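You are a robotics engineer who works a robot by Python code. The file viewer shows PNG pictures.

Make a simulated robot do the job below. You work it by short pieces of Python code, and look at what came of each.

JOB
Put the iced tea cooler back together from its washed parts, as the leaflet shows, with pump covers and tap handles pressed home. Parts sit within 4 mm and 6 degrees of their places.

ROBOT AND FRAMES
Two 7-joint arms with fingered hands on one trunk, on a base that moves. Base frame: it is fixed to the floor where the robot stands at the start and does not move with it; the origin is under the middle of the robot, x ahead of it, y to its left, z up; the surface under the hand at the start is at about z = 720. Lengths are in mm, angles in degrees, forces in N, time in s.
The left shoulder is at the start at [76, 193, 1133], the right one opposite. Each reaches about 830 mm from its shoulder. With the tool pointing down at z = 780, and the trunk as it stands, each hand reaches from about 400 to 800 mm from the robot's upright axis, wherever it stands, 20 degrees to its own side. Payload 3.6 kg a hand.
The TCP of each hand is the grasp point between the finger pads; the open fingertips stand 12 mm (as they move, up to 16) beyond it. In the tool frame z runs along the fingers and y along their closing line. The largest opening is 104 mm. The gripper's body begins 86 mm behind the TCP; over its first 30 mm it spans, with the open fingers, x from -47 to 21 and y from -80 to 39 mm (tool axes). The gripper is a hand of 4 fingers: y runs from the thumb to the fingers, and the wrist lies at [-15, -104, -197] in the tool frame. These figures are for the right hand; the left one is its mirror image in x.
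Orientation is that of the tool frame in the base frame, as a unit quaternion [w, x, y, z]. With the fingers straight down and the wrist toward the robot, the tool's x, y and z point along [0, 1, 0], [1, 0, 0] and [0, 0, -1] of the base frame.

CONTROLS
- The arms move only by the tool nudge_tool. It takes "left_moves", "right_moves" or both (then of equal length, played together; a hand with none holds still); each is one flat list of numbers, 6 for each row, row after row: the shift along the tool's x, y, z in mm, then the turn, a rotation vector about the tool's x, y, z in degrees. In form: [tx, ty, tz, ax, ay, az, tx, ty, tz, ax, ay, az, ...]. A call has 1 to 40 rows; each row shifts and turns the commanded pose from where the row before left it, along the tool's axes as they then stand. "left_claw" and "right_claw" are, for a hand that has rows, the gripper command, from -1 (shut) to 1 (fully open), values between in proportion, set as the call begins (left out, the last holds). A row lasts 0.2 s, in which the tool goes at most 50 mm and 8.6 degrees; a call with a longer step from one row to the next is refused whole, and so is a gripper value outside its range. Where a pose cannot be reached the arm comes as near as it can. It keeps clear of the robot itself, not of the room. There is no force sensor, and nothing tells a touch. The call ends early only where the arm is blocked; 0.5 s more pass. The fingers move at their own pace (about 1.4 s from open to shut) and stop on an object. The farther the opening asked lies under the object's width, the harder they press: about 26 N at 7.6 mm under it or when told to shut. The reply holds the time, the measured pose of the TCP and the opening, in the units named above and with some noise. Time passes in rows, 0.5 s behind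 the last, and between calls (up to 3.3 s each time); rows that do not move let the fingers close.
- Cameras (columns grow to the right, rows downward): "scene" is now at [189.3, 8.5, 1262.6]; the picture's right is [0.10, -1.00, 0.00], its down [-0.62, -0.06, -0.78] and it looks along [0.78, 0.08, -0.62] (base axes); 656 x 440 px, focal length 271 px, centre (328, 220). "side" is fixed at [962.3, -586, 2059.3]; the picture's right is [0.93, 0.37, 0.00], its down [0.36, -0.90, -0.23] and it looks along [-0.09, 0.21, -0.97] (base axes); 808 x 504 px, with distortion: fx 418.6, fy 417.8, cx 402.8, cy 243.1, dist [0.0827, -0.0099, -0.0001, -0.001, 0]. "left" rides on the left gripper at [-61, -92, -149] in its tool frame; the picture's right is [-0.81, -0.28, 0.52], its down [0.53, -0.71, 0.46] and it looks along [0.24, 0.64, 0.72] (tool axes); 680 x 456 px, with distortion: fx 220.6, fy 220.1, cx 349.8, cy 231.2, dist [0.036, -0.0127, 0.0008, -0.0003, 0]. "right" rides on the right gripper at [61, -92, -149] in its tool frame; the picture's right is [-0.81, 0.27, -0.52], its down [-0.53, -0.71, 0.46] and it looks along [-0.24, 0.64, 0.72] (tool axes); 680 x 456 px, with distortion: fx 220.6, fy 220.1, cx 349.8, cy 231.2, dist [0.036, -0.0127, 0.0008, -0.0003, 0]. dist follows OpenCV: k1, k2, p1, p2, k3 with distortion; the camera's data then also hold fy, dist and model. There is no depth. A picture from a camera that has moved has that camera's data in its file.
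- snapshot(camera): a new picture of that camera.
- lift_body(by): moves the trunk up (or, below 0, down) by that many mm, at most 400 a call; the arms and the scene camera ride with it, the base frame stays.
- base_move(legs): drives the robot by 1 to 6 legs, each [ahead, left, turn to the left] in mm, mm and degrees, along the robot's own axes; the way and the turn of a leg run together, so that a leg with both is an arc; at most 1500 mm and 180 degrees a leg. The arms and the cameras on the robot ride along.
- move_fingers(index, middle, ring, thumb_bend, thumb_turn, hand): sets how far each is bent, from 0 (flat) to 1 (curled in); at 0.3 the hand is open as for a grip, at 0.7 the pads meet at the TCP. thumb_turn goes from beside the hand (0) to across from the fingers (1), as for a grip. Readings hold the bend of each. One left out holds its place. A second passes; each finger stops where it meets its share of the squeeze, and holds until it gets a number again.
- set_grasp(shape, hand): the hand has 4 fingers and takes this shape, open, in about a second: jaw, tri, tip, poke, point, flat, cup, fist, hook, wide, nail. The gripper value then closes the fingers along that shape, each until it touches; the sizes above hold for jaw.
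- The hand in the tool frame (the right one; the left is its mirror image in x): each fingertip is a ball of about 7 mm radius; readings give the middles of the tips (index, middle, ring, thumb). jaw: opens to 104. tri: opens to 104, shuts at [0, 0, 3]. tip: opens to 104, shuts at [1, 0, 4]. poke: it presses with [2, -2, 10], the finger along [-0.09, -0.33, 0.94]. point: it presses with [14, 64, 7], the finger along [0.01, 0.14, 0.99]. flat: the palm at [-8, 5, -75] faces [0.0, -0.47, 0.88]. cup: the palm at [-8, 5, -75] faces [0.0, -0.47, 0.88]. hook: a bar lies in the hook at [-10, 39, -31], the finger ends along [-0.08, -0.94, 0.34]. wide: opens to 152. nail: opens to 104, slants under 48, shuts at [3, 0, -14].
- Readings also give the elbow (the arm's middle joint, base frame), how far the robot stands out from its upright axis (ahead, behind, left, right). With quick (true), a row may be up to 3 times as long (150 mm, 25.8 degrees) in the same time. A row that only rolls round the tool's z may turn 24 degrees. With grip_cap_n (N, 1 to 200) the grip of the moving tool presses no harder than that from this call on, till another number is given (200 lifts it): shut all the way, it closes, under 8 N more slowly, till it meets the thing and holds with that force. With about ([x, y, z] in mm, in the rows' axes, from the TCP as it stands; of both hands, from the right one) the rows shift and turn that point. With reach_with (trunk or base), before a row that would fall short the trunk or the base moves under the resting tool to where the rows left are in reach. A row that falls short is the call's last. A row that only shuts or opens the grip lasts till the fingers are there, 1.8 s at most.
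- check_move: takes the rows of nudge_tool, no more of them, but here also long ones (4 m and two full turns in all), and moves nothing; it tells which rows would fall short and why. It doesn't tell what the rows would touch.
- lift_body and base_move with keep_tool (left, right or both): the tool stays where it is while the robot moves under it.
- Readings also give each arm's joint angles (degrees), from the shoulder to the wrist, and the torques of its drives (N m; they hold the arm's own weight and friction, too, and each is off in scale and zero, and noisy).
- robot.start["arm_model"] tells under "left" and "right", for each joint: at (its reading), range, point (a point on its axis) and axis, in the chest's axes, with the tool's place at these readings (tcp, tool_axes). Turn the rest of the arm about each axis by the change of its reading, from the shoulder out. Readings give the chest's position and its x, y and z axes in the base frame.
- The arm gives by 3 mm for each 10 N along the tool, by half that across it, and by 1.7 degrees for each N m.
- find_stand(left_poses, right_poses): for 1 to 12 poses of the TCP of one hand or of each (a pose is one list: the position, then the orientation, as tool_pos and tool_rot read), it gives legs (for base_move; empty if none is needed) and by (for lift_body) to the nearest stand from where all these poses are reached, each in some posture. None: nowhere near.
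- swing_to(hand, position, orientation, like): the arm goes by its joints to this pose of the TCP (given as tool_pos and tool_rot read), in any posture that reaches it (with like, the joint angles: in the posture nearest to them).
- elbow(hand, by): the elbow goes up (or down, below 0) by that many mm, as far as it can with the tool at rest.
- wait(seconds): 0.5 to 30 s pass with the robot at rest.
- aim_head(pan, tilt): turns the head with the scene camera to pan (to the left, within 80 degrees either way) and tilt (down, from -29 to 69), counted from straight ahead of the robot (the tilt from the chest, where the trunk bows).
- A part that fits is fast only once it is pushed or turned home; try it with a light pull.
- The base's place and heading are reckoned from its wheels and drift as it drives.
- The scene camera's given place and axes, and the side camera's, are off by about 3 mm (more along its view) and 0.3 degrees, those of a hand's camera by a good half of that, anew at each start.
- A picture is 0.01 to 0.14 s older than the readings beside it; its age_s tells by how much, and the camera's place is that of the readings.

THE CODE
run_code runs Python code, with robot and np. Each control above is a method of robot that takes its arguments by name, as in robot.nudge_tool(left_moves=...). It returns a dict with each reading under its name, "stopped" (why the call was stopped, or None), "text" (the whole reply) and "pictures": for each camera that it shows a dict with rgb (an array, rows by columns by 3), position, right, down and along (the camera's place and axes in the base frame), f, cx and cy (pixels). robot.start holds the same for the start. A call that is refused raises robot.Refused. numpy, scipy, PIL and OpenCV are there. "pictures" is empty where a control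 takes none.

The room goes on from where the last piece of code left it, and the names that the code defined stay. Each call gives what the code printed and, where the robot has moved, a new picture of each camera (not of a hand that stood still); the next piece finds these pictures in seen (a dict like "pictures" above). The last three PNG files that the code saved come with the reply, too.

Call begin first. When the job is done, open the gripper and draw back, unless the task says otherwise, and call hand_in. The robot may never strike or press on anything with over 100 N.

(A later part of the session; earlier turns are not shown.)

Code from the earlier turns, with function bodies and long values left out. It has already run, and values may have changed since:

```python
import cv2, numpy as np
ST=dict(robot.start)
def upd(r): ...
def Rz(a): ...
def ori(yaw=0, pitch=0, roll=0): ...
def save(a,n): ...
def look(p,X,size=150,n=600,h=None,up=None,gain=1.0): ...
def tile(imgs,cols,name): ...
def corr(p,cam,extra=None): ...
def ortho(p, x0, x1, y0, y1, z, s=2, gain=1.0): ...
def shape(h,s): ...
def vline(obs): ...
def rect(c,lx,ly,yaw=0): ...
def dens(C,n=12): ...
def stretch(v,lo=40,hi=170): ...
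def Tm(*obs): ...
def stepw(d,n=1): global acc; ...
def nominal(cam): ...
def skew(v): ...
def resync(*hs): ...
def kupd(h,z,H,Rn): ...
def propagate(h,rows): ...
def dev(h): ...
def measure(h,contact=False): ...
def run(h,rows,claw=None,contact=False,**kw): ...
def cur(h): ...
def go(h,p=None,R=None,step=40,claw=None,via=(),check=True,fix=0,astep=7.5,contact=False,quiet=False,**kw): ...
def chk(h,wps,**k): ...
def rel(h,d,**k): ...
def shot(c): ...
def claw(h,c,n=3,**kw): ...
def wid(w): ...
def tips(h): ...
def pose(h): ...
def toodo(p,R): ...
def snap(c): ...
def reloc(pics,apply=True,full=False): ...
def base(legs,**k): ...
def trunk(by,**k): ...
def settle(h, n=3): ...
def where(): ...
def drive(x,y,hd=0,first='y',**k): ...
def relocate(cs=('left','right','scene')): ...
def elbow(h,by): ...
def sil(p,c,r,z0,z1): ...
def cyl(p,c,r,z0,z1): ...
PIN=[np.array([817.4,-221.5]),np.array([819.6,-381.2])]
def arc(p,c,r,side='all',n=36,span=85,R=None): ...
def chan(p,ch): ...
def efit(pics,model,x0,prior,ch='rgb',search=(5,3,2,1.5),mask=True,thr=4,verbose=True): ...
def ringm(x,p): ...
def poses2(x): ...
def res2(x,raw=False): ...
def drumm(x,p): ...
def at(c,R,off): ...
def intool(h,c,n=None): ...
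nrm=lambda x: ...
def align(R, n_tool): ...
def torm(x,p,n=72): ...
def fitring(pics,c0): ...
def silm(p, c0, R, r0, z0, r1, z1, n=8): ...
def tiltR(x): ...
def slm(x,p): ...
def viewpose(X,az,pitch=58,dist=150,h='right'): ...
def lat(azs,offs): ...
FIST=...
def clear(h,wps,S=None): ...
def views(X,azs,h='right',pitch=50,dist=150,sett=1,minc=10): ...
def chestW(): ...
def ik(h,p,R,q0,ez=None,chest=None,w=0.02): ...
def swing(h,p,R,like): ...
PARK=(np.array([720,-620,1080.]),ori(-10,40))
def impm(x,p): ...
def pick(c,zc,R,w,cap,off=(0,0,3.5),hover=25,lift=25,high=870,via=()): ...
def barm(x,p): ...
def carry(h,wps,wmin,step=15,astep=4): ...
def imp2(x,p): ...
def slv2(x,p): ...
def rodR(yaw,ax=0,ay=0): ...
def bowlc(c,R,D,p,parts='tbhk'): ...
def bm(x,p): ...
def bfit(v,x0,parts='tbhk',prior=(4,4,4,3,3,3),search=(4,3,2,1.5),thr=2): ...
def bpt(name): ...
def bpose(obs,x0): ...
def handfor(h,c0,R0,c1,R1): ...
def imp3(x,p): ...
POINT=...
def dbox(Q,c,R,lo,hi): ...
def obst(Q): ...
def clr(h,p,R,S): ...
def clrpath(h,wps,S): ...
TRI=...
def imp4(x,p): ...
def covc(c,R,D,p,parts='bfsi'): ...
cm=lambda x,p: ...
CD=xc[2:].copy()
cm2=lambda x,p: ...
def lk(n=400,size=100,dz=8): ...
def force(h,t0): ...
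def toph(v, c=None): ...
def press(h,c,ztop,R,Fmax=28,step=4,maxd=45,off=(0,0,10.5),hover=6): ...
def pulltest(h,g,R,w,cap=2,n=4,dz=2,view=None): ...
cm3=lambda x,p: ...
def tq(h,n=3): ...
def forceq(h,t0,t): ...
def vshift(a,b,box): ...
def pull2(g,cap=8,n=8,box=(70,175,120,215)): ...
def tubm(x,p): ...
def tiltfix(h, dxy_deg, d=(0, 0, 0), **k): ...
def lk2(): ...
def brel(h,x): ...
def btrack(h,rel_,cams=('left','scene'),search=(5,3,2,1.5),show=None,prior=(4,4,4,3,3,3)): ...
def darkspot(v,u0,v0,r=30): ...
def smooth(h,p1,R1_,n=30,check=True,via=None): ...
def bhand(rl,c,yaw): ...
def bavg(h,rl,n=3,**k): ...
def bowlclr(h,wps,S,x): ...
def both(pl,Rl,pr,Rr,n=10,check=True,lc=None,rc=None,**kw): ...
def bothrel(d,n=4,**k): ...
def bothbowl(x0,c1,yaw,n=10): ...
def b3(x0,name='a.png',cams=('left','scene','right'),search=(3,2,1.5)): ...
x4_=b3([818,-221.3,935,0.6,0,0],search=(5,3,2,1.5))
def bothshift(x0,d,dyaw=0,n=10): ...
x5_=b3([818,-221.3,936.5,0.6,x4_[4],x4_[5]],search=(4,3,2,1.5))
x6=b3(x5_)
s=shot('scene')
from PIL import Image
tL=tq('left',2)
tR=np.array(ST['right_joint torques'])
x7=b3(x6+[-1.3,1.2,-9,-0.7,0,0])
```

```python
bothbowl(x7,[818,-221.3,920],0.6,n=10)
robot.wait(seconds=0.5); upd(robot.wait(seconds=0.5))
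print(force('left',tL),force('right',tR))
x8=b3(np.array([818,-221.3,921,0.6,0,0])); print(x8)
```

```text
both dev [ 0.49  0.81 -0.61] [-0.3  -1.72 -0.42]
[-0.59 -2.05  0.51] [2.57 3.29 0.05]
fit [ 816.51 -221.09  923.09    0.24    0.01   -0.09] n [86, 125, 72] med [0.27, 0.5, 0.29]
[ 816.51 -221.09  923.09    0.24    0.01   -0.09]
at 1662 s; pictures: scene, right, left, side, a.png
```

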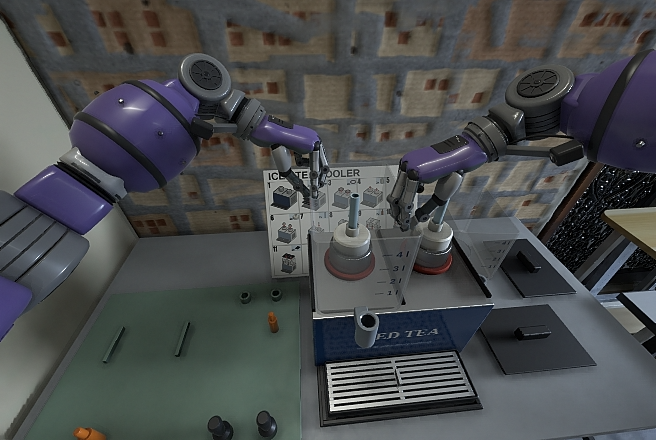

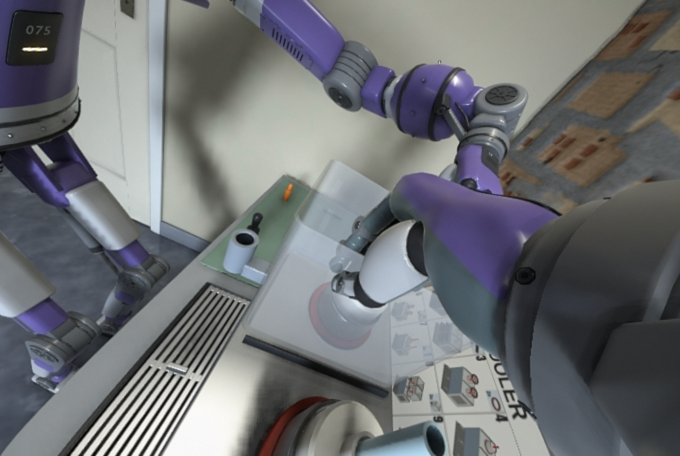

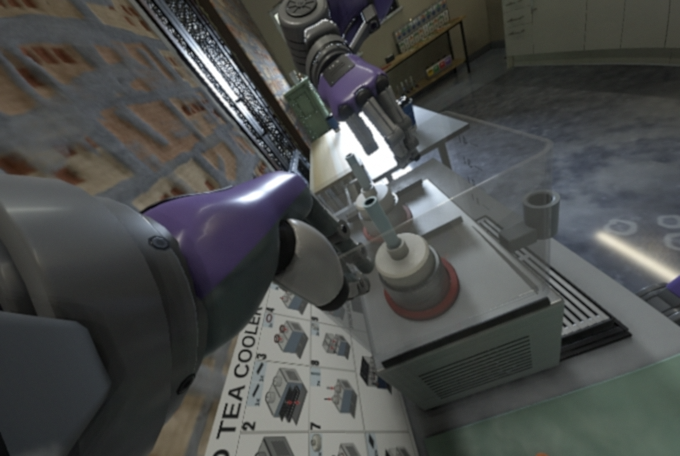

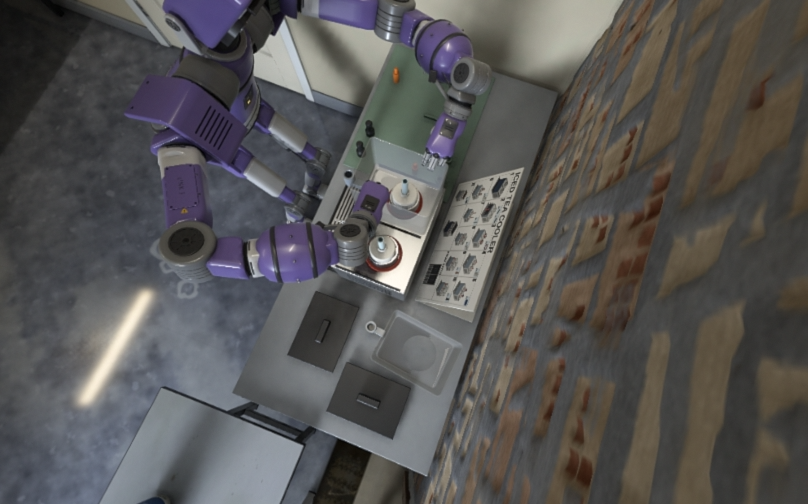

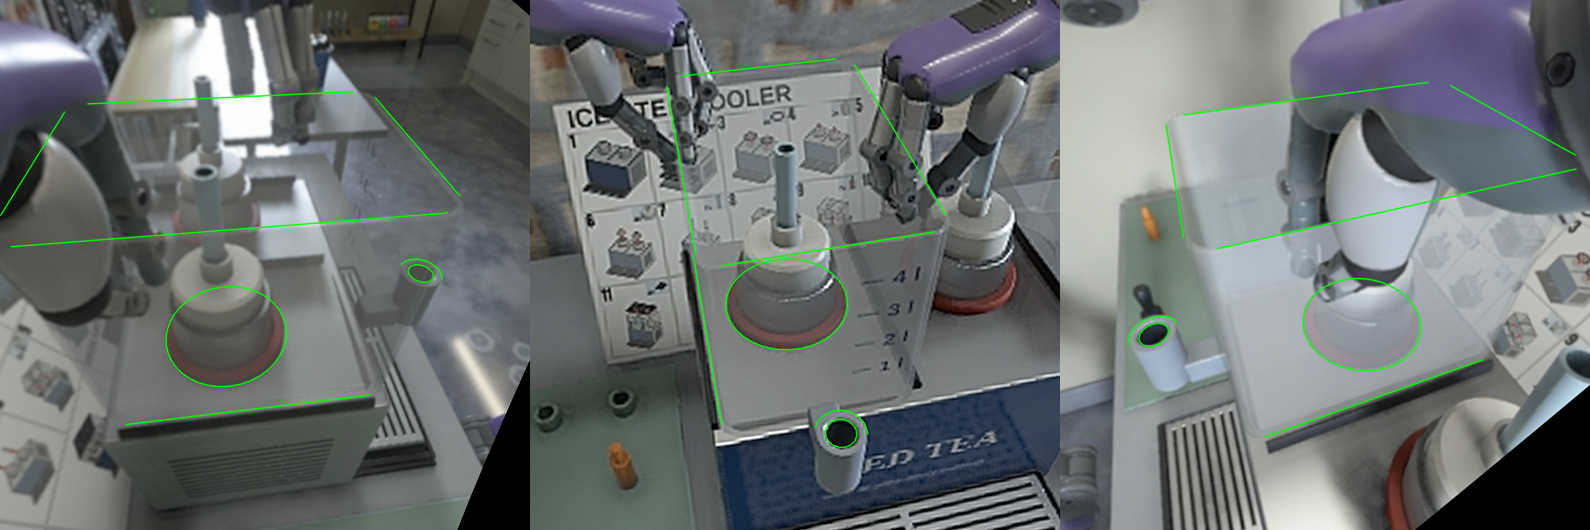

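```python
bothshift(x8,[0.8,0,-4],0.2,n=6)
robot.wait(seconds=0.5); upd(robot.wait(seconds=0.5))
print(force('left',tL),force('right',tR))
x9=b3(np.array([817,-221.3,921,0.5,0,0])); print(x9)
```

```text
both dev [ 0.34 -0.02  3.09] [-0.64 -1.12  5.08]
[ 0.1  -2.84  4.2 ] [2.15 2.09 7.55]
fit [ 817.09 -220.31  920.73    0.42   -0.16    0.26] n [92, 113, 76] med [0.29, 0.66, 0.28]
[ 817.09 -220.31  920.73    0.42   -0.16    0.26]
at 1664 s; pictures: scene, side, a.png
```

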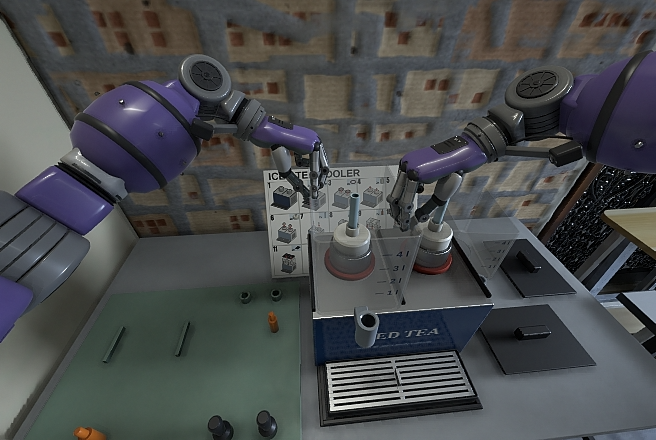

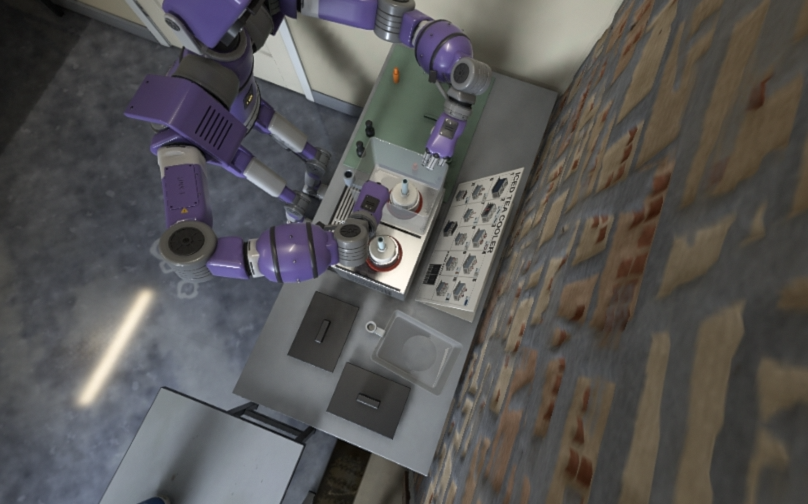

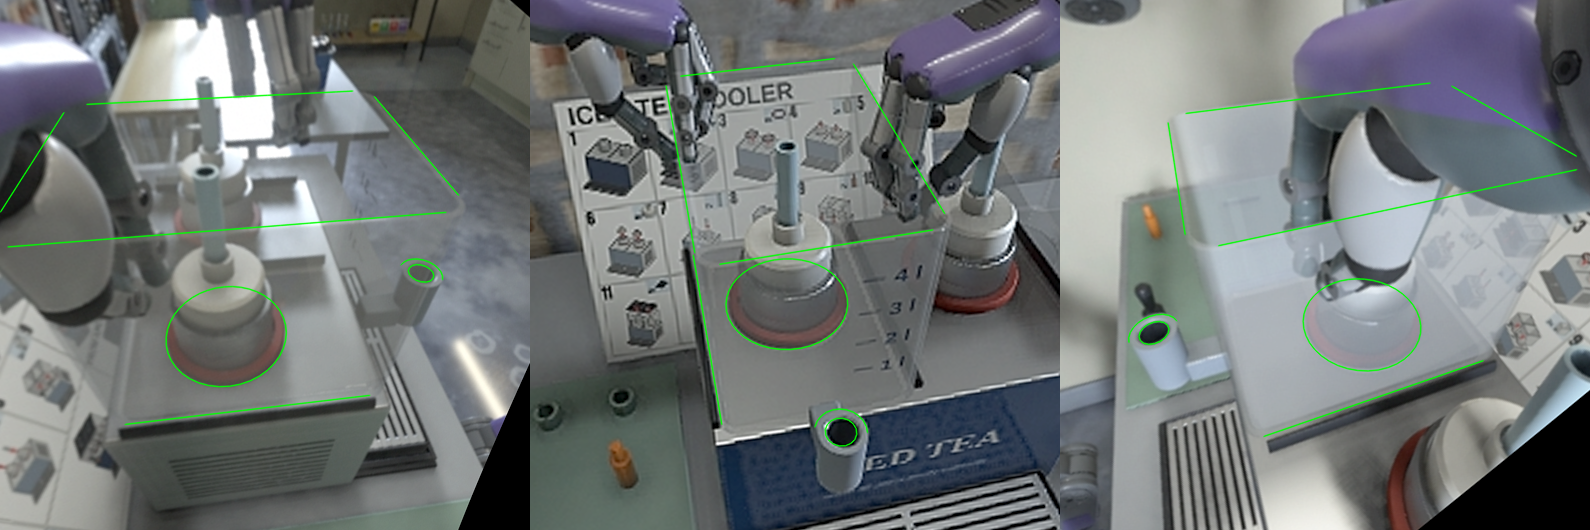

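```python
bothrel(np.array([0,0,3.]),n=4)
w=wid(44); print(w)
bothrel(np.array([0,0,0.]),n=6,lc=w,rc=w)
print(ST['left_gripper_width'],ST['right_gripper_width'])
x10=b3(np.array([817,-221.3,921,0.5,0,0])); print(x10)
```

```text
both dev [ 0.44 -0.12  0.59] [-0.44 -0.82  2.58]
-0.15384615384615385
both dev [ 0.03 -0.32  1.89] [-0.24 -0.42  0.08]
42.9 43.8
fit [ 816.66 -220.58  922.63    0.44   -0.      0.2 ] n [87, 122, 72] med [0.3, 0.52, 0.2]
[ 816.66 -220.58  922.63    0.44   -0.      0.2 ]
at 1668 s; pictures: scene, right, left, side, a.png
```

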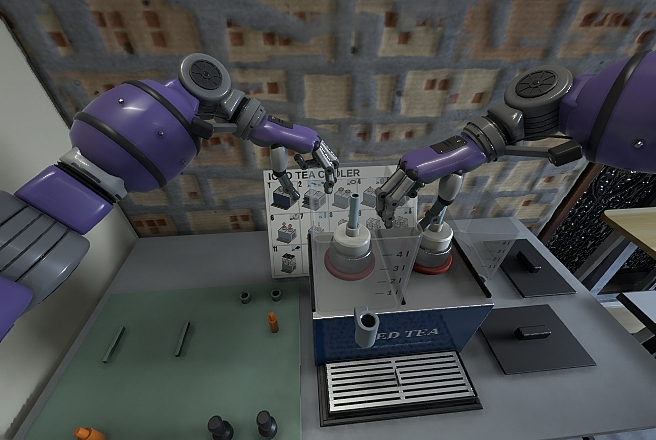

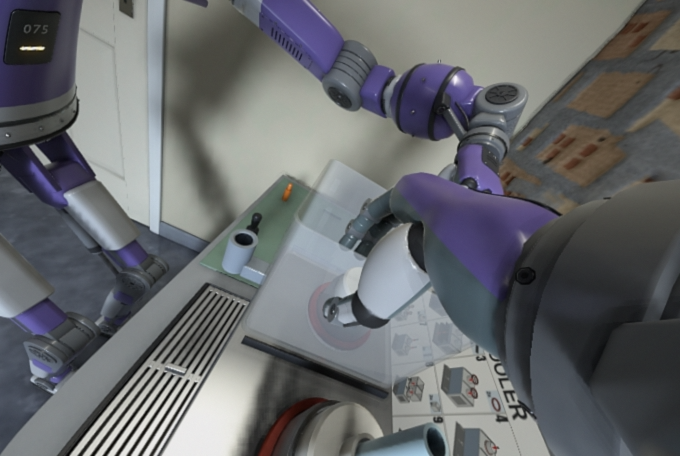

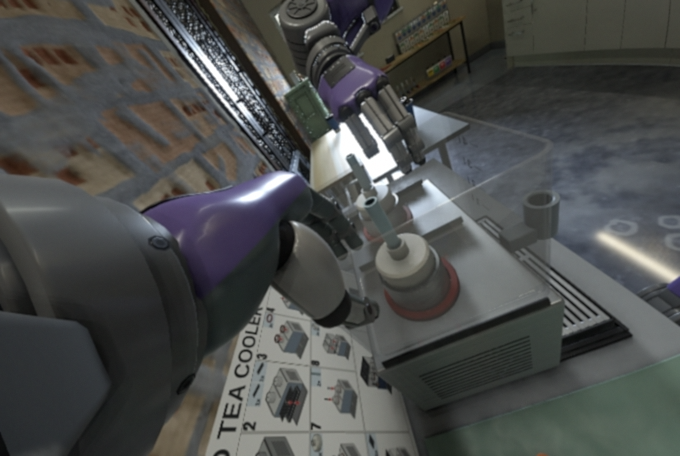

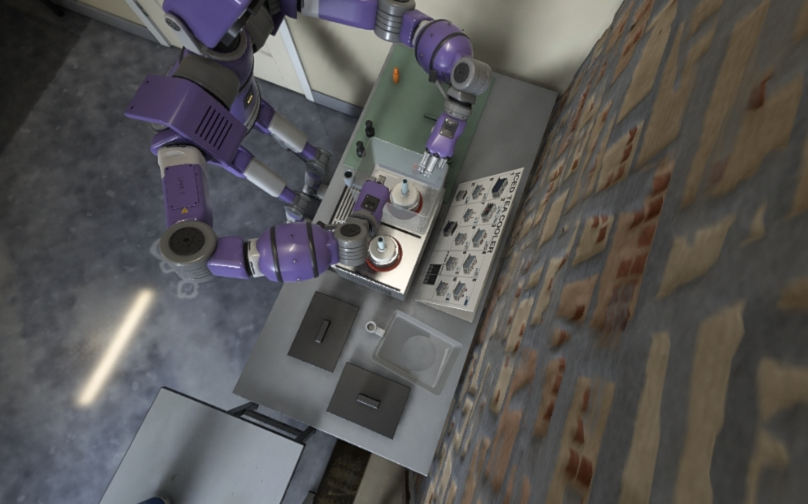

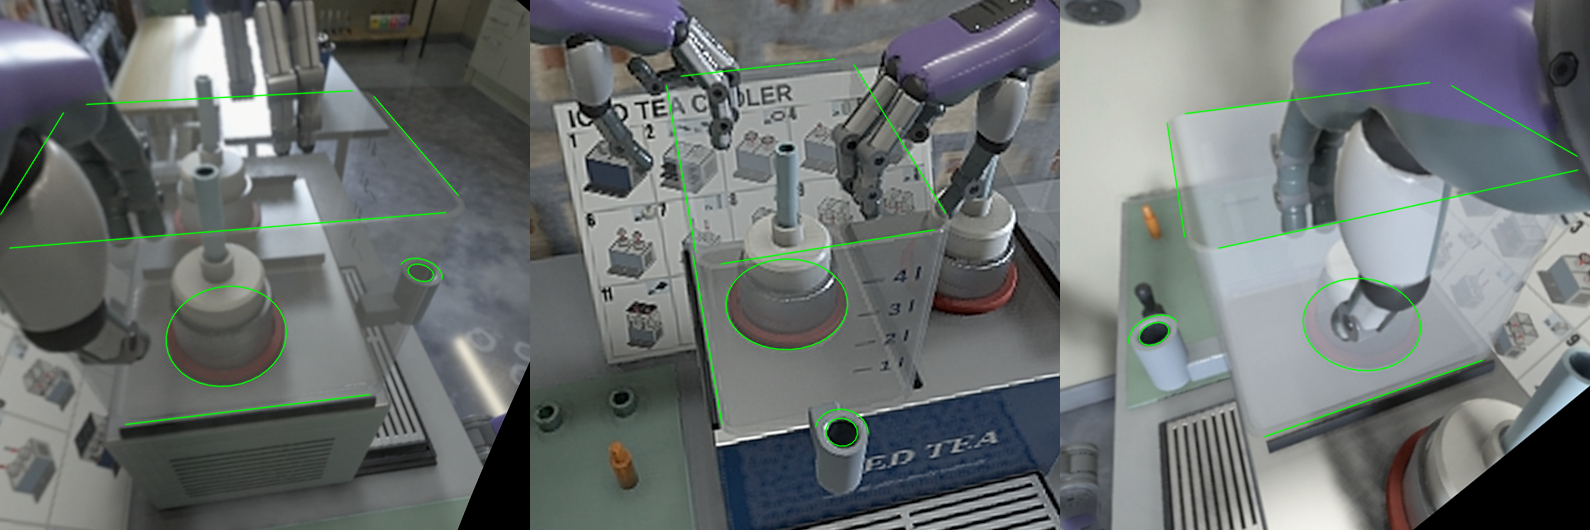

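```python
bothrel(np.array([0,0,75.]),n=8)
x11=b3(x10); print(x11)
print(ST['left_joint angles'],ST['right_joint angles'],ST['chest position'])
```

```text
both dev [-0.46  0.98  0.19] [0.57 0.08 1.48]
fit [ 816.42 -219.95  921.86    0.63   -0.16    0.04] n [86, 128, 92] med [0.29, 0.66, 0.25]
[ 816.42 -219.95  921.86    0.63   -0.16    0.04]
[107.7, 18.6, -55.2, 60.3, 109.8, -83.9, -44.2] [-40.0, 124.7, 69.1, 89.5, 153.5, -70.3, -64.5] [326.6, -138.8, 1223.6]
at 1670 s; pictures: scene, right, left, side, a.png
```

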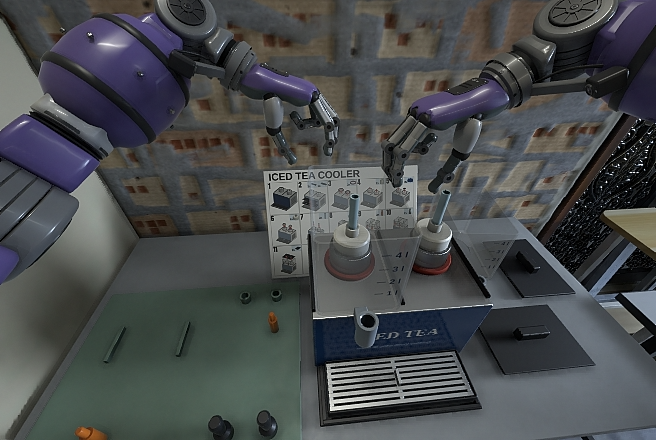

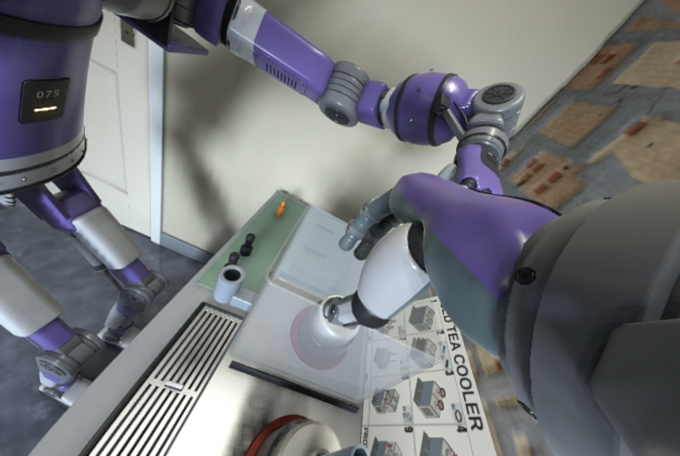

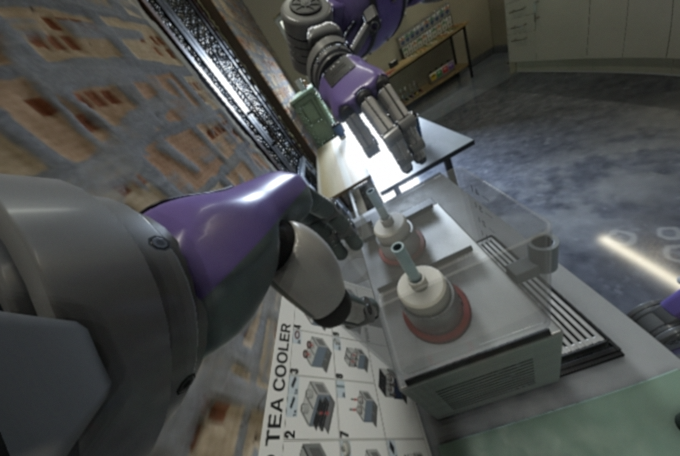

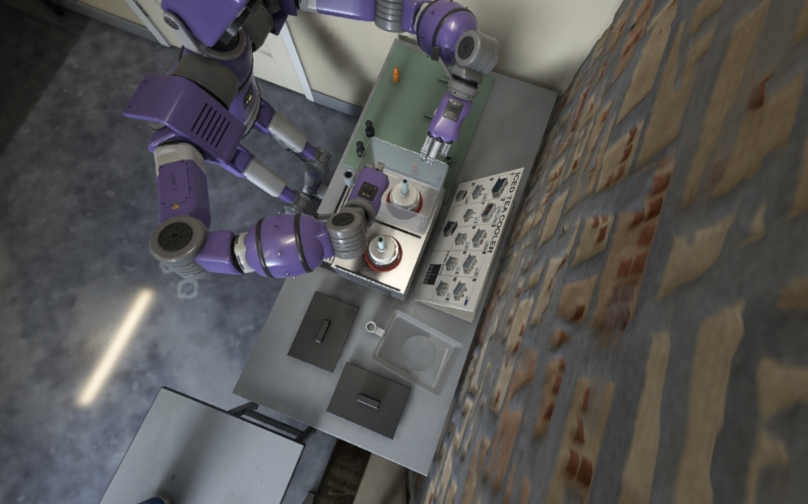

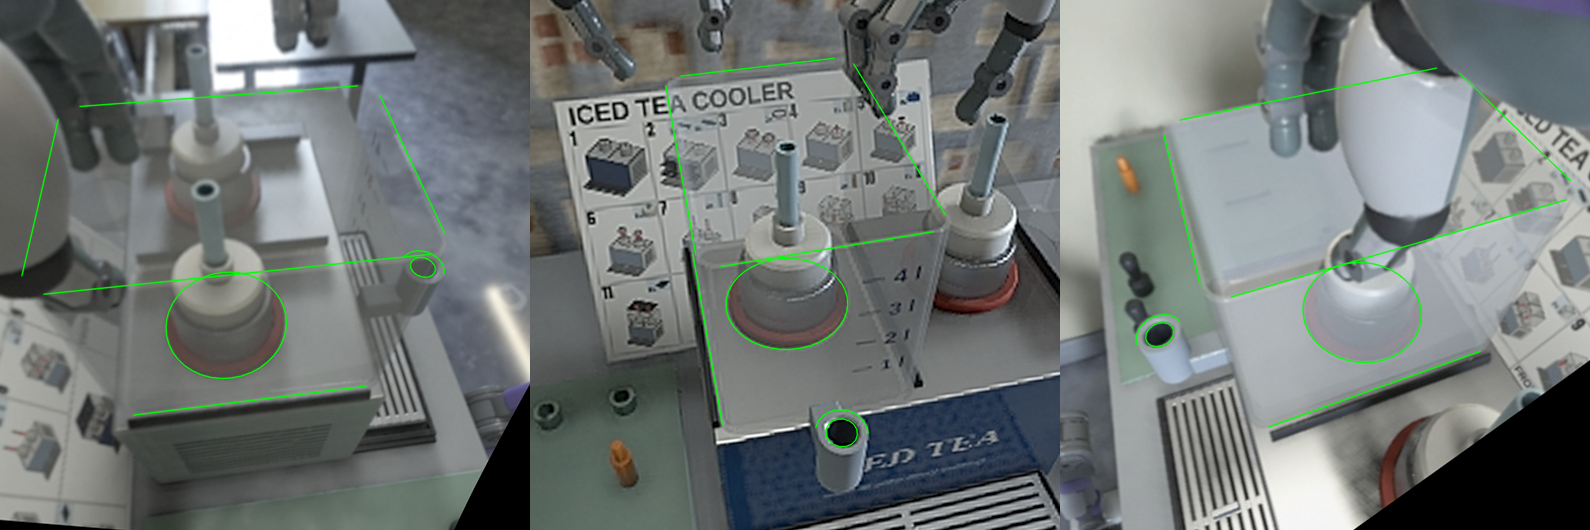

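```python
B1=np.array([816.8,-220.6,922,0.5,0,0])
print(POINT); print(TRI); print(CD)
```

```text
[[  14.   64.    0.    8.]
 [  14.   60.  -25.    9.]
 [  14.   56.  -50.   10.]
 [  14.   50.  -72.   12.]
 [ -10.   35.  -40.   16.]
 [ -28.   32.  -42.   16.]
 [ -10.   25.  -75.   22.]
 [ -28.   22.  -75.   20.]
 [   5.  -10.  -30.   16.]
 [   5.  -30.  -55.   22.]
 [   0.  -40.  -85.   22.]
 [ -20.  -10.  -90.   30.]
 [ -12.  -45. -120.   38.]
 [ -15.  -70. -155.   45.]
 [ -15. -104. -197.   52.]
 [  61.  -92. -149.   24.]
 [  30. -100. -175.   20.]]
[[   8.   42.    3.    8.]
 [  -9.   42.    3.    8.]
 [   0.  -43.    3.    8.]
 [  12.   52.  -25.   10.]
 [ -10.   52.  -25.   10.]
 [  12.   45.  -65.   13.]
 [ -10.   45.  -65.   13.]
 [ -28.   32.  -42.   16.]
 [ -28.   22.  -75.   20.]
 [   0.  -55.  -20.   13.]
 [   0.  -50.  -55.   22.]
 [   0.  -40.  -85.   22.]
 [ -20.  -10.  -90.   30.]
 [ -12.  -45. -120.   38.]
 [ -15.  -70. -155.   45.]
 [ -15. -104. -197.   52.]
 [  61.  -92. -149.   24.]
 [  30. -100. -175.   20.]]
[35.44 27.93 32.75 44.75  8.19 12.31]
at 1670 s; pictures: none, as the robot has not moved
```

```python
def wallsd(Q,x):
    R=rodR(*x[3:]); c=x[:3]
    bx=[([-121,70,0],[91,74,177]),([-121,-74,0],[91,-70,177]),([-121,-74,0],[-117,74,177]),([87,-74,0],[91,74,177])]
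    return np.min([dbox(Q,c,R,np.array(a),np.array(b)) for a,b in bx],0)
def dcyl(Q,c,r,top):
    return np.hypot(np.maximum(np.linalg.norm(Q[:,:2]-c[:2],axis=1)-r,0),np.maximum(Q[:,2]-top,0))
def presspose(h,yaw,pitch,roll,az,r=24,k=0):
    R=ori(yaw,pitch,roll); S=POINT.copy()
    if h=='left': S[:,0]*=-1
    c=np.array([PIN[k][0]+r*np.cos(np.radians(az)),PIN[k][1]+r*np.sin(np.radians(az)),998+7])
    p=c-R@S[0,:3]; Q=p+S[:,:3]@R.T
    d=[(wallsd(Q,B1)-S[:,3]).min(),(dcyl(Q,PIN[k],7.5,1083)-S[:,3]).min(),(dcyl(Q,PIN[k],12.3,1015)-S[:,3]).min()]
    return p,R,d
res=[]
for h in('left','right'):
  for yaw in range(-90,91,15):
    for pitch in(-10,0,10,20):
      for roll in(-20,-10,0,10,20):
        for az in range(0,360,20):
            p,R,d=presspose(h,yaw,pitch,roll,az,25)
            res.append((min(d[0],d[1]),h,yaw,pitch,roll,az,np.round(d,1)))
res.sort(key=lambda t:-t[0])
for r in res[:10]: print(r)
print()
for r in [r for r in res if abs(r[4])<=10 and r[3] in(0,10)][:20]: print(r)
print(PIN)
```

```text
(np.float64(9.50000000000001), 'left', 45, -10, -10, 60, array([11.5,  9.5,  4.7]))
(np.float64(9.50000000000001), 'right', -45, -10, 10, 300, array([10.5,  9.5,  4.7]))
(np.float64(9.499999999999982), 'right', -60, -10, 10, 280, array([10. ,  9.5,  4.7]))
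(np.float64(9.197904853573625), 'right', -60, -10, 10, 260, array([9.2, 9.5, 4.7]))
(np.float64(9.129536204370567), 'left', 60, -10, -10, 80, array([9.1, 9.5, 4.7]))
(np.float64(8.893972730540852), 'left', 60, -10, -10, 100, array([8.9, 9.5, 4.7]))
(np.float64(7.7585072171918625), 'left', 45, -10, -10, 80, array([7.8, 9.5, 4.7]))
(np.float64(7.575066035226577), 'right', -45, -10, 10, 280, array([7.6, 9.5, 4.7]))
(np.float64(7.111013896561822), 'right', -60, -10, 10, 300, array([7.1, 7.1, 4.7]))
(np.float64(6.0888925263098415), 'left', 60, -10, -10, 60, array([6.1, 7.1, 4.7]))

(np.float64(-1.3657252243438407), 'right', -15, 0, -10, 60, array([-1.4,  0.2,  4.7]))
(np.float64(-1.6454154844052198), 'left', 15, 0, 10, 300, array([-1.6,  0.2,  4.7]))
(np.float64(-2.1236479826266574), 'left', -30, 0, 10, 260, array([-2.1, -1.9,  4.7]))
(np.float64(-2.4768113049238707), 'right', 30, 0, -10, 100, array([-2.5, -1.9,  4.7]))
(np.float64(-3.7648937405015914), 'right', -45, 0, 0, 280, array([-0.7, -3.8,  4.7]))
(np.float64(-3.7648937405016323), 'left', 45, 0, 0, 80, array([-1.1, -3.8,  4.7]))
(np.float64(-4.152443043122894), 'left', -15, 0, 10, 280, array([-4.2, -4.1,  4.7]))
(np.float64(-4.228111568838884), 'right', 15, 0, -10, 80, array([-4.2, -4.1,  4.7]))
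(np.float64(-4.536497380459892), 'right', -45, 0, 10, 320, array([-4.5, -4.5,  4.7]))
(np.float64(-4.844549909644796), 'left', 30, 0, 0, 60, array([-3.5, -4.8,  4.7]))
(np.float64(-4.844549909644796), 'right', -30, 0, 0, 300, array([-3.4, -4.8,  4.7]))
(np.float64(-4.932997809334815), 'left', 45, 0, -10, 40, array([-4.9, -4.5,  4.7]))
(np.float64(-5.01665138477312), 'left', -15, 0, 0, 280, array([-2.9, -5. ,  4.7]))
(np.float64(-5.016651384773226), 'right', 15, 0, 0, 80, array([-3.2, -5. ,  4.7]))
(np.float64(-5.226986637215013), 'right', -15, 0, -10, 80, array([-5.2,  8.7,  4.7]))
(np.float64(-5.6253719428569156), 'left', 15, 0, 10, 280, array([-5.6,  8.7,  4.7]))
(np.float64(-5.632380840112221), 'left', 45, 0, 10, 120, array([-4.7, -5.6,  4.7]))
(np.float64(-5.632380840112226), 'right', -45, 0, -10, 240, array([-4.4, -5.6,  4.7]))
(np.float64(-5.840404505464141), 'left', 15, 0, 0, 40, array([-2. , -5.8,  4.7]))
(np.float64(-5.840404505464141), 'right', -15, 0, 0, 320, array([-2.2, -5.8,  4.7]))
[array([ 817.4, -221.5]), array([ 819.6, -381.2])]
at 1670 s; pictures: none, as the robot has not moved
```

```python
print(PARK, cur('left')[0], cur('right')[0])
pl,Rl=cur('left')
wps=[(np.array([800,-20,1190.]),ori(-60,25)),(np.array([720,80,1150.]),ori(-20,35))]
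print(bowlclr('left',wps,TRI,B1)); print(chk('left',wps))
```

```text
(array([ 720., -620., 1080.]), array([[ 0.17,  0.75,  0.63],
       [ 0.98, -0.13, -0.11],
       [ 0.  ,  0.64, -0.77]])) [ 853.75 -149.17 1149.51] [ 757.35 -292.19 1149.12]
44.908208664750866
left hand would fall short: row 2 (row 2: joint 4 at its end (1 is at the shoulder); short by 17.0 mm and 5.0 degrees; the last pose is in reach with the trunk moved by -100.0 mm; with reach_with the robot looks for a place from which the rows are in reach)
left fingertips at the last pose, as now bent (base frame): [[739.0, 66.0, 1164.0], [744.0, 82.0, 1164.0], [690.0, 119.0, 1192.0], [696.0, 91.0, 1131.0]]
at 1670 s; pictures: scene, side
```

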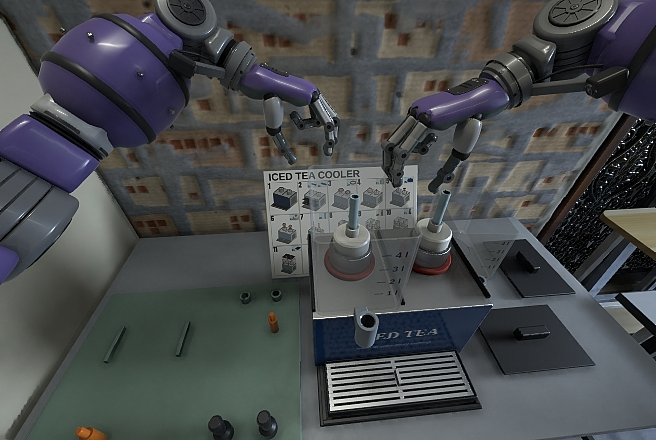

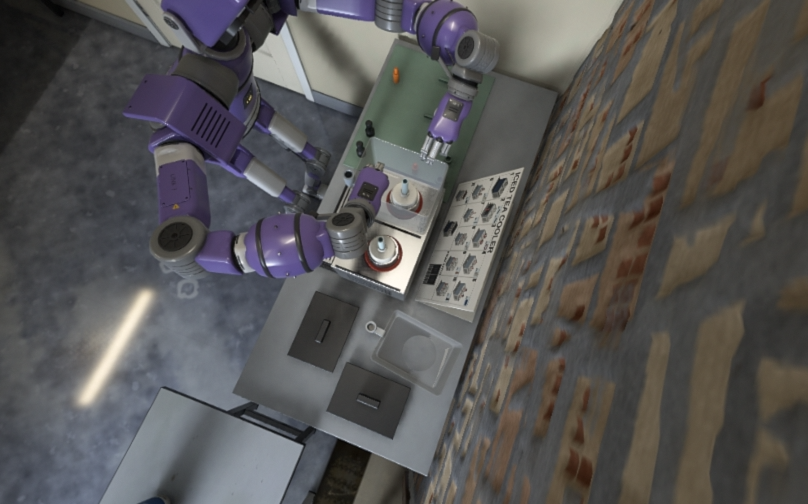

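```python
X=np.array([818,-221.5,972.])
cands=[]
for az in(-30,-45,-60,-75,-90):
  for pitch in(50,60,70):
    for dist in(150,180,210):
        p,R=viewpose(X,az,pitch,dist,'left'); S=FIST.copy(); S[:,0]*=-1; Q=p+S[:,:3]@R.T
        c=(dbox(Q,B1[:3],rodR(*B1[3:]),np.array([-121,-74,0]),np.array([91,74,177]))-S[:,3]).min()
        o=clr('left',p,R,FIST)
        q,e,el=ik('left',p,R,np.array([62,64,-11,95,84,-75,-18.]))
        print(az,pitch,dist,round(c),o,e,np.round(q),np.round(el))
```

```text
150 -24 {'leaf': (204, 0), 'bowl1': (224, 1), 'tap1': (326, 1), 't1': (222, 3), 't2': (196, 3), 'cool': (77, 9)} 0.0 [ 27. -22. -10. 115. -25. -33.   0.] [391. -68. 930.]
-30 50 180 -2 {'leaf': (231, 0), 'bowl1': (237, 1), 'tap1': (346, 1), 't1': (233, 3), 't2': (213, 3), 'cool': (91, 9)} 0.0 [ 23. -22. -11. 122. -21. -37.  -4.] [374. -68. 928.]
-30 50 210 25 {'leaf': (257, 0), 'bowl1': (253, 1), 'tap1': (367, 1), 't1': (246, 1), 't2': (232, 3), 'cool': (109, 9)} 0.0 [ 22. -16. -13. 129. -22. -42.   1.] [364. -40. 917.]
-30 60 150 -21 {'leaf': (215, 0), 'bowl1': (232, 1), 'tap1': (335, 1), 't1': (221, 3), 't2': (196, 3), 'cool': (56, 9)} 0.1 [ 23. -22.  -9. 114. -16. -18.  -7.] [373. -67. 928.]
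-30 60 180 7 {'leaf': (241, 0), 'bowl1': (244, 1), 'tap1': (352, 1), 't1': (229, 3), 't2': (209, 3), 'cool': (68, 9)} 0.1 [ 19. -22.  -9. 120.  -9. -20. -15.] [351. -67. 927.]
-30 60 210 36 {'leaf': (266, 0), 'bowl1': (257, 1), 'tap1': (371, 1), 't1': (240, 3), 't2': (226, 3), 'cool': (87, 9)} 0.0 [ 15. -22.  -8. 127.  -3. -23. -21.] [330. -67. 927.]
-30 70 150 -18 {'leaf': (227, 0), 'bowl1': (240, 1), 'tap1': (344, 1), 't1': (220, 3), 't2': (194, 3), 'cool': (34, 9)} 0.0 [ 21. -21.  -7. 110.  37.  -3. -59.] [360. -64. 925.]
-30 70 180 12 {'leaf': (251, 0), 'bowl1': (250, 1), 'tap1': (359, 1), 't1': (224, 3), 't2': (205, 3), 'cool': (45, 9)} 0.0 [ 16. -20.  -7. 117.  36.  -5. -57.] [336. -58. 923.]
-30 70 210 42 {'leaf': (275, 0), 'bowl1': (262, 1), 'tap1': (375, 1), 't1': (232, 3), 't2': (218, 3), 'cool': (65, 9)} 0.0 [ 11. -19.  -8. 123.  36.  -7. -55.] [311. -49. 922.]
-45 50 150 0 {'leaf': (176, 0), 'bowl1': (216, 1), 'tap1': (310, 1), 't1': (217, 3), 't2': (190, 3), 'cool': (79, 9)} 0.0 [ 36. -10. -10. 109.   4. -36. -11.] [440.  -4. 922.]
-45 50 180 19 {'leaf': (199, 0), 'bowl1': (219, 1), 'tap1': (323, 1), 't1': (222, 3), 't2': (202, 3), 'cool': (95, 9)} 0.0 [ 34.  -6. -10. 115.   5. -40.  -7.] [431.  18. 916.]
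-45 50 210 40 {'leaf': (222, 0), 'bowl1': (225, 1), 'tap1': (338, 1), 't1': (230, 3), 't2': (218, 3), 'cool': (114, 9)} 0.0 [ 33.  -2. -10. 121.   6. -44.  -5.] [423.  40. 912.]
-45 60 150 5 {'leaf': (186, 1), 'bowl1': (221, 1), 'tap1': (318, 1), 't1': (215, 3), 't2': (189, 3), 'cool': (59, 9)} 0.0 [ 32. -12.  -6. 107.  23. -24. -31.] [421. -15. 919.]
-45 60 180 26 {'leaf': (207, 1), 'bowl1': (222, 1), 'tap1': (328, 1), 't1': (216, 3), 't2': (197, 3), 'cool': (74, 9)} 0.0 [ 29.  -9.  -6. 113.  23. -26. -28.] [406.   1. 913.]
-45 60 210 49 {'leaf': (229, 1), 'bowl1': (227, 1), 'tap1': (341, 1), 't1': (221, 3), 't2': (209, 3), 'cool': (92, 9)} 0.0 [ 27.  -6.  -5. 119.  24. -29. -26.] [391.  18. 908.]
-45 70 150 8 {'leaf': (196, 1), 'bowl1': (226, 1), 'tap1': (325, 1), 't1': (203, 7), 't2': (186, 3), 'cool': (39, 9)} 0.0 [ 31.  -4. -12. 104.  46.  -8. -47.] [415.  25. 911.]
-45 70 180 29 {'leaf': (216, 1), 'bowl1': (225, 1), 'tap1': (333, 1), 't1': (210, 3), 't2': (191, 3), 'cool': (52, 9)} 0.0 [ 27.  -2. -10. 110.  46. -10. -45.] [395.  38. 906.]
-45 70 210 54 {'leaf': (236, 1), 'bowl1': (228, 1), 'tap1': (343, 1), 't1': (211, 3), 't2': (200, 3), 'cool': (72, 9)} 0.0 [ 24.   1.  -8. 115.  47. -11. -43.] [375.  53. 904.]
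-60 50 150 -6 {'leaf': (147, 1), 'bowl1': (221, 5), 'tap1': (305, 1), 't1': (215, 7), 't2': (191, 3), 'cool': (74, 3)} 0.0 [ 47.   4. -17.  98.  30. -33. -16.] [494.  68. 940.]
-60 50 180 13 {'leaf': (164, 1), 'bowl1': (216, 1), 'tap1': (310, 1), 't1': (221, 3), 't2': (199, 3), 'cool': (96, 3)} 0.0 [ 45.   8. -15. 103.  32. -36. -14.] [486.  90. 938.]
-60 50 210 37 {'leaf': (182, 1), 'bowl1': (213, 1), 'tap1': (319, 1), 't1': (224, 3), 't2': (210, 3), 'cool': (119, 3)} 0.0 [ 44.  12. -14. 108.  34. -38. -12.] [478. 113. 938.]
-60 60 150 -8 {'leaf': (156, 1), 'bowl1': (219, 5), 'tap1': (311, 1), 't1': (196, 8), 't2': (189, 3), 'cool': (68, 9)} 0.0 [ 44.   6. -18.  96.  48. -20. -32.] [482.  81. 935.]
-60 60 180 17 {'leaf': (172, 1), 'bowl1': (215, 5), 'tap1': (313, 1), 't1': (204, 7), 't2': (193, 3), 'cool': (89, 9)} 0.0 [ 42.  10. -16. 101.  49. -22. -30.] [470. 100. 932.]
-60 60 210 42 {'leaf': (188, 1), 'bowl1': (211, 1), 'tap1': (319, 1), 't1': (213, 3), 't2': (200, 3), 'cool': (111, 9)} 0.0 [ 40.  14. -14. 106.  51. -24. -28.] [457. 121. 931.]
-60 70 150 -3 {'leaf': (165, 1), 'bowl1': (213, 7), 'tap1': (310, 3), 't1': (170, 8), 't2': (171, 7), 'cool': (52, 9)} 0.0 [ 50.  21. -36.  92.  62.   6. -30.] [498. 151. 959.]
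-60 70 180 23 {'leaf': (180, 1), 'bowl1': (210, 5), 'tap1': (312, 3), 't1': (180, 8), 't2': (182, 7), 'cool': (72, 9)} 0.0 [ 47.  26. -35.  97.  63.   6. -29.] [482. 175. 960.]
-60 70 210 49 {'leaf': (194, 1), 'bowl1': (208, 1), 'tap1': (315, 3), 't1': (189, 7), 't2': (189, 3), 'cool': (95, 9)} 0.0 [ 44.  31. -33. 101.  63.   7. -27.] [466. 200. 966.]
-75 50 150 1 {'leaf': (123, 1), 'bowl1': (202, 7), 'tap1': (307, 3), 't1': (200, 8), 't2': (197, 3), 'cool': (68, 3)} 0.0 [ 60.  13. -28.  83.  67. -28. -37.] [547. 111. 982.]
-75 50 180 3 {'leaf': (136, 1), 'bowl1': (201, 7), 'tap1': (307, 3), 't1': (212, 8), 't2': (202, 3), 'cool': (88, 3)} 0.0 [ 59.  17. -26.  87.  68. -30. -35.] [540. 131. 983.]
-75 50 210 16 {'leaf': (148, 1), 'bowl1': (204, 6), 'tap1': (310, 3), 't1': (223, 7), 't2': (210, 3), 'cool': (111, 3)} 0.0 [ 58.  20. -24.  90.  70. -33. -35.] [534. 151. 984.]
-75 60 150 4 {'leaf': (131, 1), 'bowl1': (185, 8), 'tap1': (298, 7), 't1': (171, 8), 't2': (175, 8), 'cool': (67, 3)} 0.1 [ 78.  31. -70.  80.  55.  12.   5.] [ 581.  190. 1061.]
-75 60 180 -1 {'leaf': (142, 1), 'bowl1': (184, 7), 'tap1': (302, 3), 't1': (180, 8), 't2': (189, 7), 'cool': (85, 3)} 0.0 [ 53.  10. -16.  84.  88. -32. -64.] [522. 100. 961.]
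-75 60 210 22 {'leaf': (152, 1), 'bowl1': (184, 7), 'tap1': (301, 3), 't1': (191, 8), 't2': (199, 3), 'cool': (106, 3)} 0.0 [ 52.  13. -14.  87.  89. -34. -62.] [514. 118. 960.]
-75 70 150 -4 {'leaf': (140, 1), 'bowl1': (169, 8), 'tap1': (282, 8), 't1': (142, 8), 't2': (147, 8), 'cool': (62, 9)} 0.0 [ 74.  29. -67.  76.  44.  24.  13.] [ 573.  182. 1042.]
-75 70 180 3 {'leaf': (148, 1), 'bowl1': (168, 7), 'tap1': (284, 8), 't1': (147, 8), 't2': (161, 8), 'cool': (80, 3)} 0.0 [ 73.  34. -66.  79.  44.  25.  15.] [ 562.  205. 1046.]
-75 70 210 31 {'leaf': (156, 1), 'bowl1': (166, 7), 'tap1': (288, 7), 't1': (154, 8), 't2': (176, 7), 'cool': (101, 3)} 0.0 [ 72.  38. -66.  82.  42.  26.  18.] [ 550.  227. 1053.]
-90 50 150 -1 {'leaf': (108, 1), 'bowl1': (169, 8), 'tap1': (290, 8), 't1': (192, 8), 't2': (192, 8), 'cool': (68, 3)} 0.0 [ 68.   4. -20.  63.  89. -46. -67.] [ 583.   66. 1012.]
-90 50 180 10 {'leaf': (114, 1), 'bowl1': (167, 8), 'tap1': (294, 7), 't1': (202, 8), 't2': (208, 7), 'cool': (82, 3)} 0.0 [ 68.   7. -19.  65.  90. -48. -65.] [ 583.   83. 1013.]
-90 50 210 20 {'leaf': (120, 1), 'bowl1': (170, 8), 'tap1': (300, 7), 't1': (214, 8), 't2': (217, 3), 'cool': (101, 3)} 0.0 [ 68.  10. -18.  67.  91. -50. -64.] [ 582.  100. 1015.]
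-90 60 150 -3 {'leaf': (115, 1), 'bowl1': (145, 8), 'tap1': (265, 8), 't1': (162, 8), 't2': (164, 8), 'cool': (66, 3)} 0.0 [ 66.  -1. -10.  58.  98. -51. -83.] [ 576.   45. 1003.]
-90 60 180 13 {'leaf': (119, 1), 'bowl1': (139, 8), 'tap1': (266, 8), 't1': (168, 8), 't2': (179, 8), 'cool': (77, 3)} 0.0 [ 65.   2.  -9.  60.  98. -53. -81.] [ 575.   63. 1002.]
-90 60 210 16 {'leaf': (123, 1), 'bowl1': (138, 8), 'tap1': (269, 8), 't1': (177, 8), 't2': (196, 8), 'cool': (94, 3)} 0.0 [ 66.   5.  -8.  62.  99. -56. -79.] [ 575.   79. 1003.]
-90 70 150 -4 {'leaf': (121, 1), 'bowl1': (124, 8), 'tap1': (240, 8), 't1': (131, 8), 't2': (135, 8), 'cool': (63, 3)} 0.0 [ 65.  -5.  -1.  52. 105. -58. -96.] [ 573.   28. 1002.]
-90 70 180 9 {'leaf': (123, 1), 'bowl1': (114, 8), 'tap1': (238, 8), 't1': (133, 8), 't2': (147, 8), 'cool': (71, 3)} 0.0 [ 65.  -2.  -0.  54. 106. -60. -94.] [ 573.   44. 1000.]
-90 70 210 16 {'leaf': (125, 1), 'bowl1': (109, 8), 'tap1': (236, 8), 't1': (138, 8), 't2': (163, 8), 'cool': (87, 3)} 0.0 [ 65.   1.   1.  55. 107. -63. -92.] [ 573.   60. 1000.]
at 1670 s; pictures: none, as the robot has not moved
```

```python
go('left',[850,-30,1170],ori(-70,25),quiet=True)
shape('left','fist')
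p,R=viewpose(X,-45,60,180,'left'); print(p)
wps=[(np.array([840,20,1120.]),ori(-45,45)),(p+[0,50,30],R),(p,R)]
print(bowlclr('left',wps,FIST,B1)); print(chk('left',wps))
```

```text
[ 880.31  -87.42 1022.95]
25.559969124420206
every row is in reach
left fingertips at the last pose, as now bent (base frame): [[830.0, -77.0, 1044.0], [831.0, -60.0, 1045.0], [832.0, -45.0, 1042.0], [866.0, -101.0, 1050.0]]
at 1673 s; pictures: scene, left, side
```

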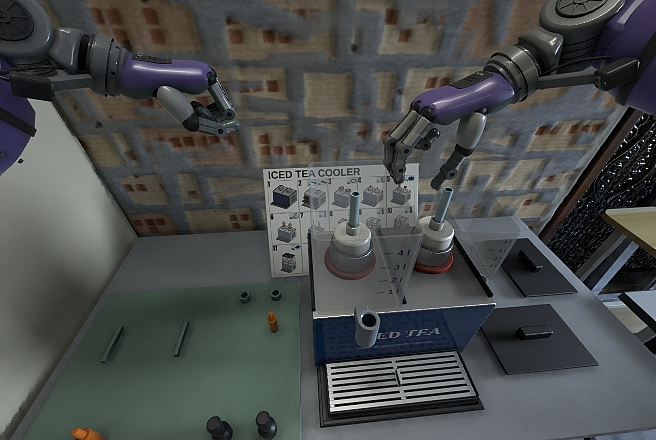

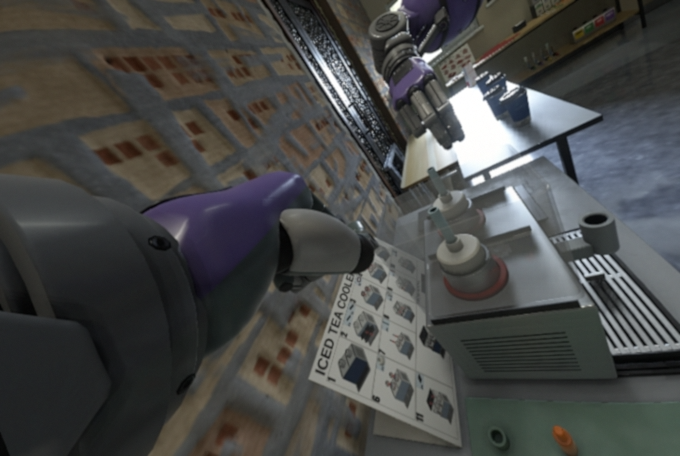

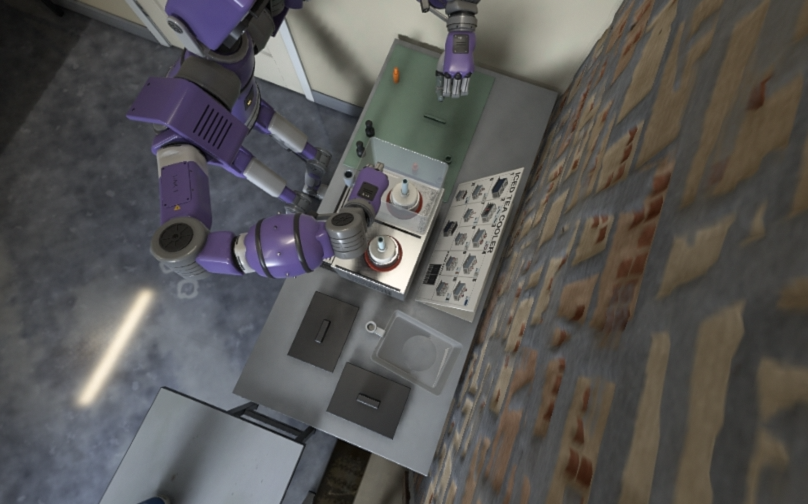

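```python
go('left',p,R,via=wps[:2],step=25,astep=6,quiet=True); settle('left',2)
vs=[shot('left') for i in range(4)]
v=dict(vs[0]); v['rgb']=np.mean([a['rgb'] for a in vs],0).astype(np.uint8)
def stretch(im):
    a=im.astype(float); lo,hi=np.percentile(a,[0.5,99.5]); return np.clip((a-lo)/(hi-lo)*255,0,255).astype(np.uint8)
tile([stretch(look(v,X,130,760)['rgb']),stretch(look(v,[819.6,-381.2,972],130,760)['rgb'])],2,'a.png')
print(ST['left_joint angles'])
```

```text
[34.5, 9.6, -20.4, 114.7, -9.7, -24.8, 20.8]
at 1679 s; pictures: scene, left, side, a.png
```

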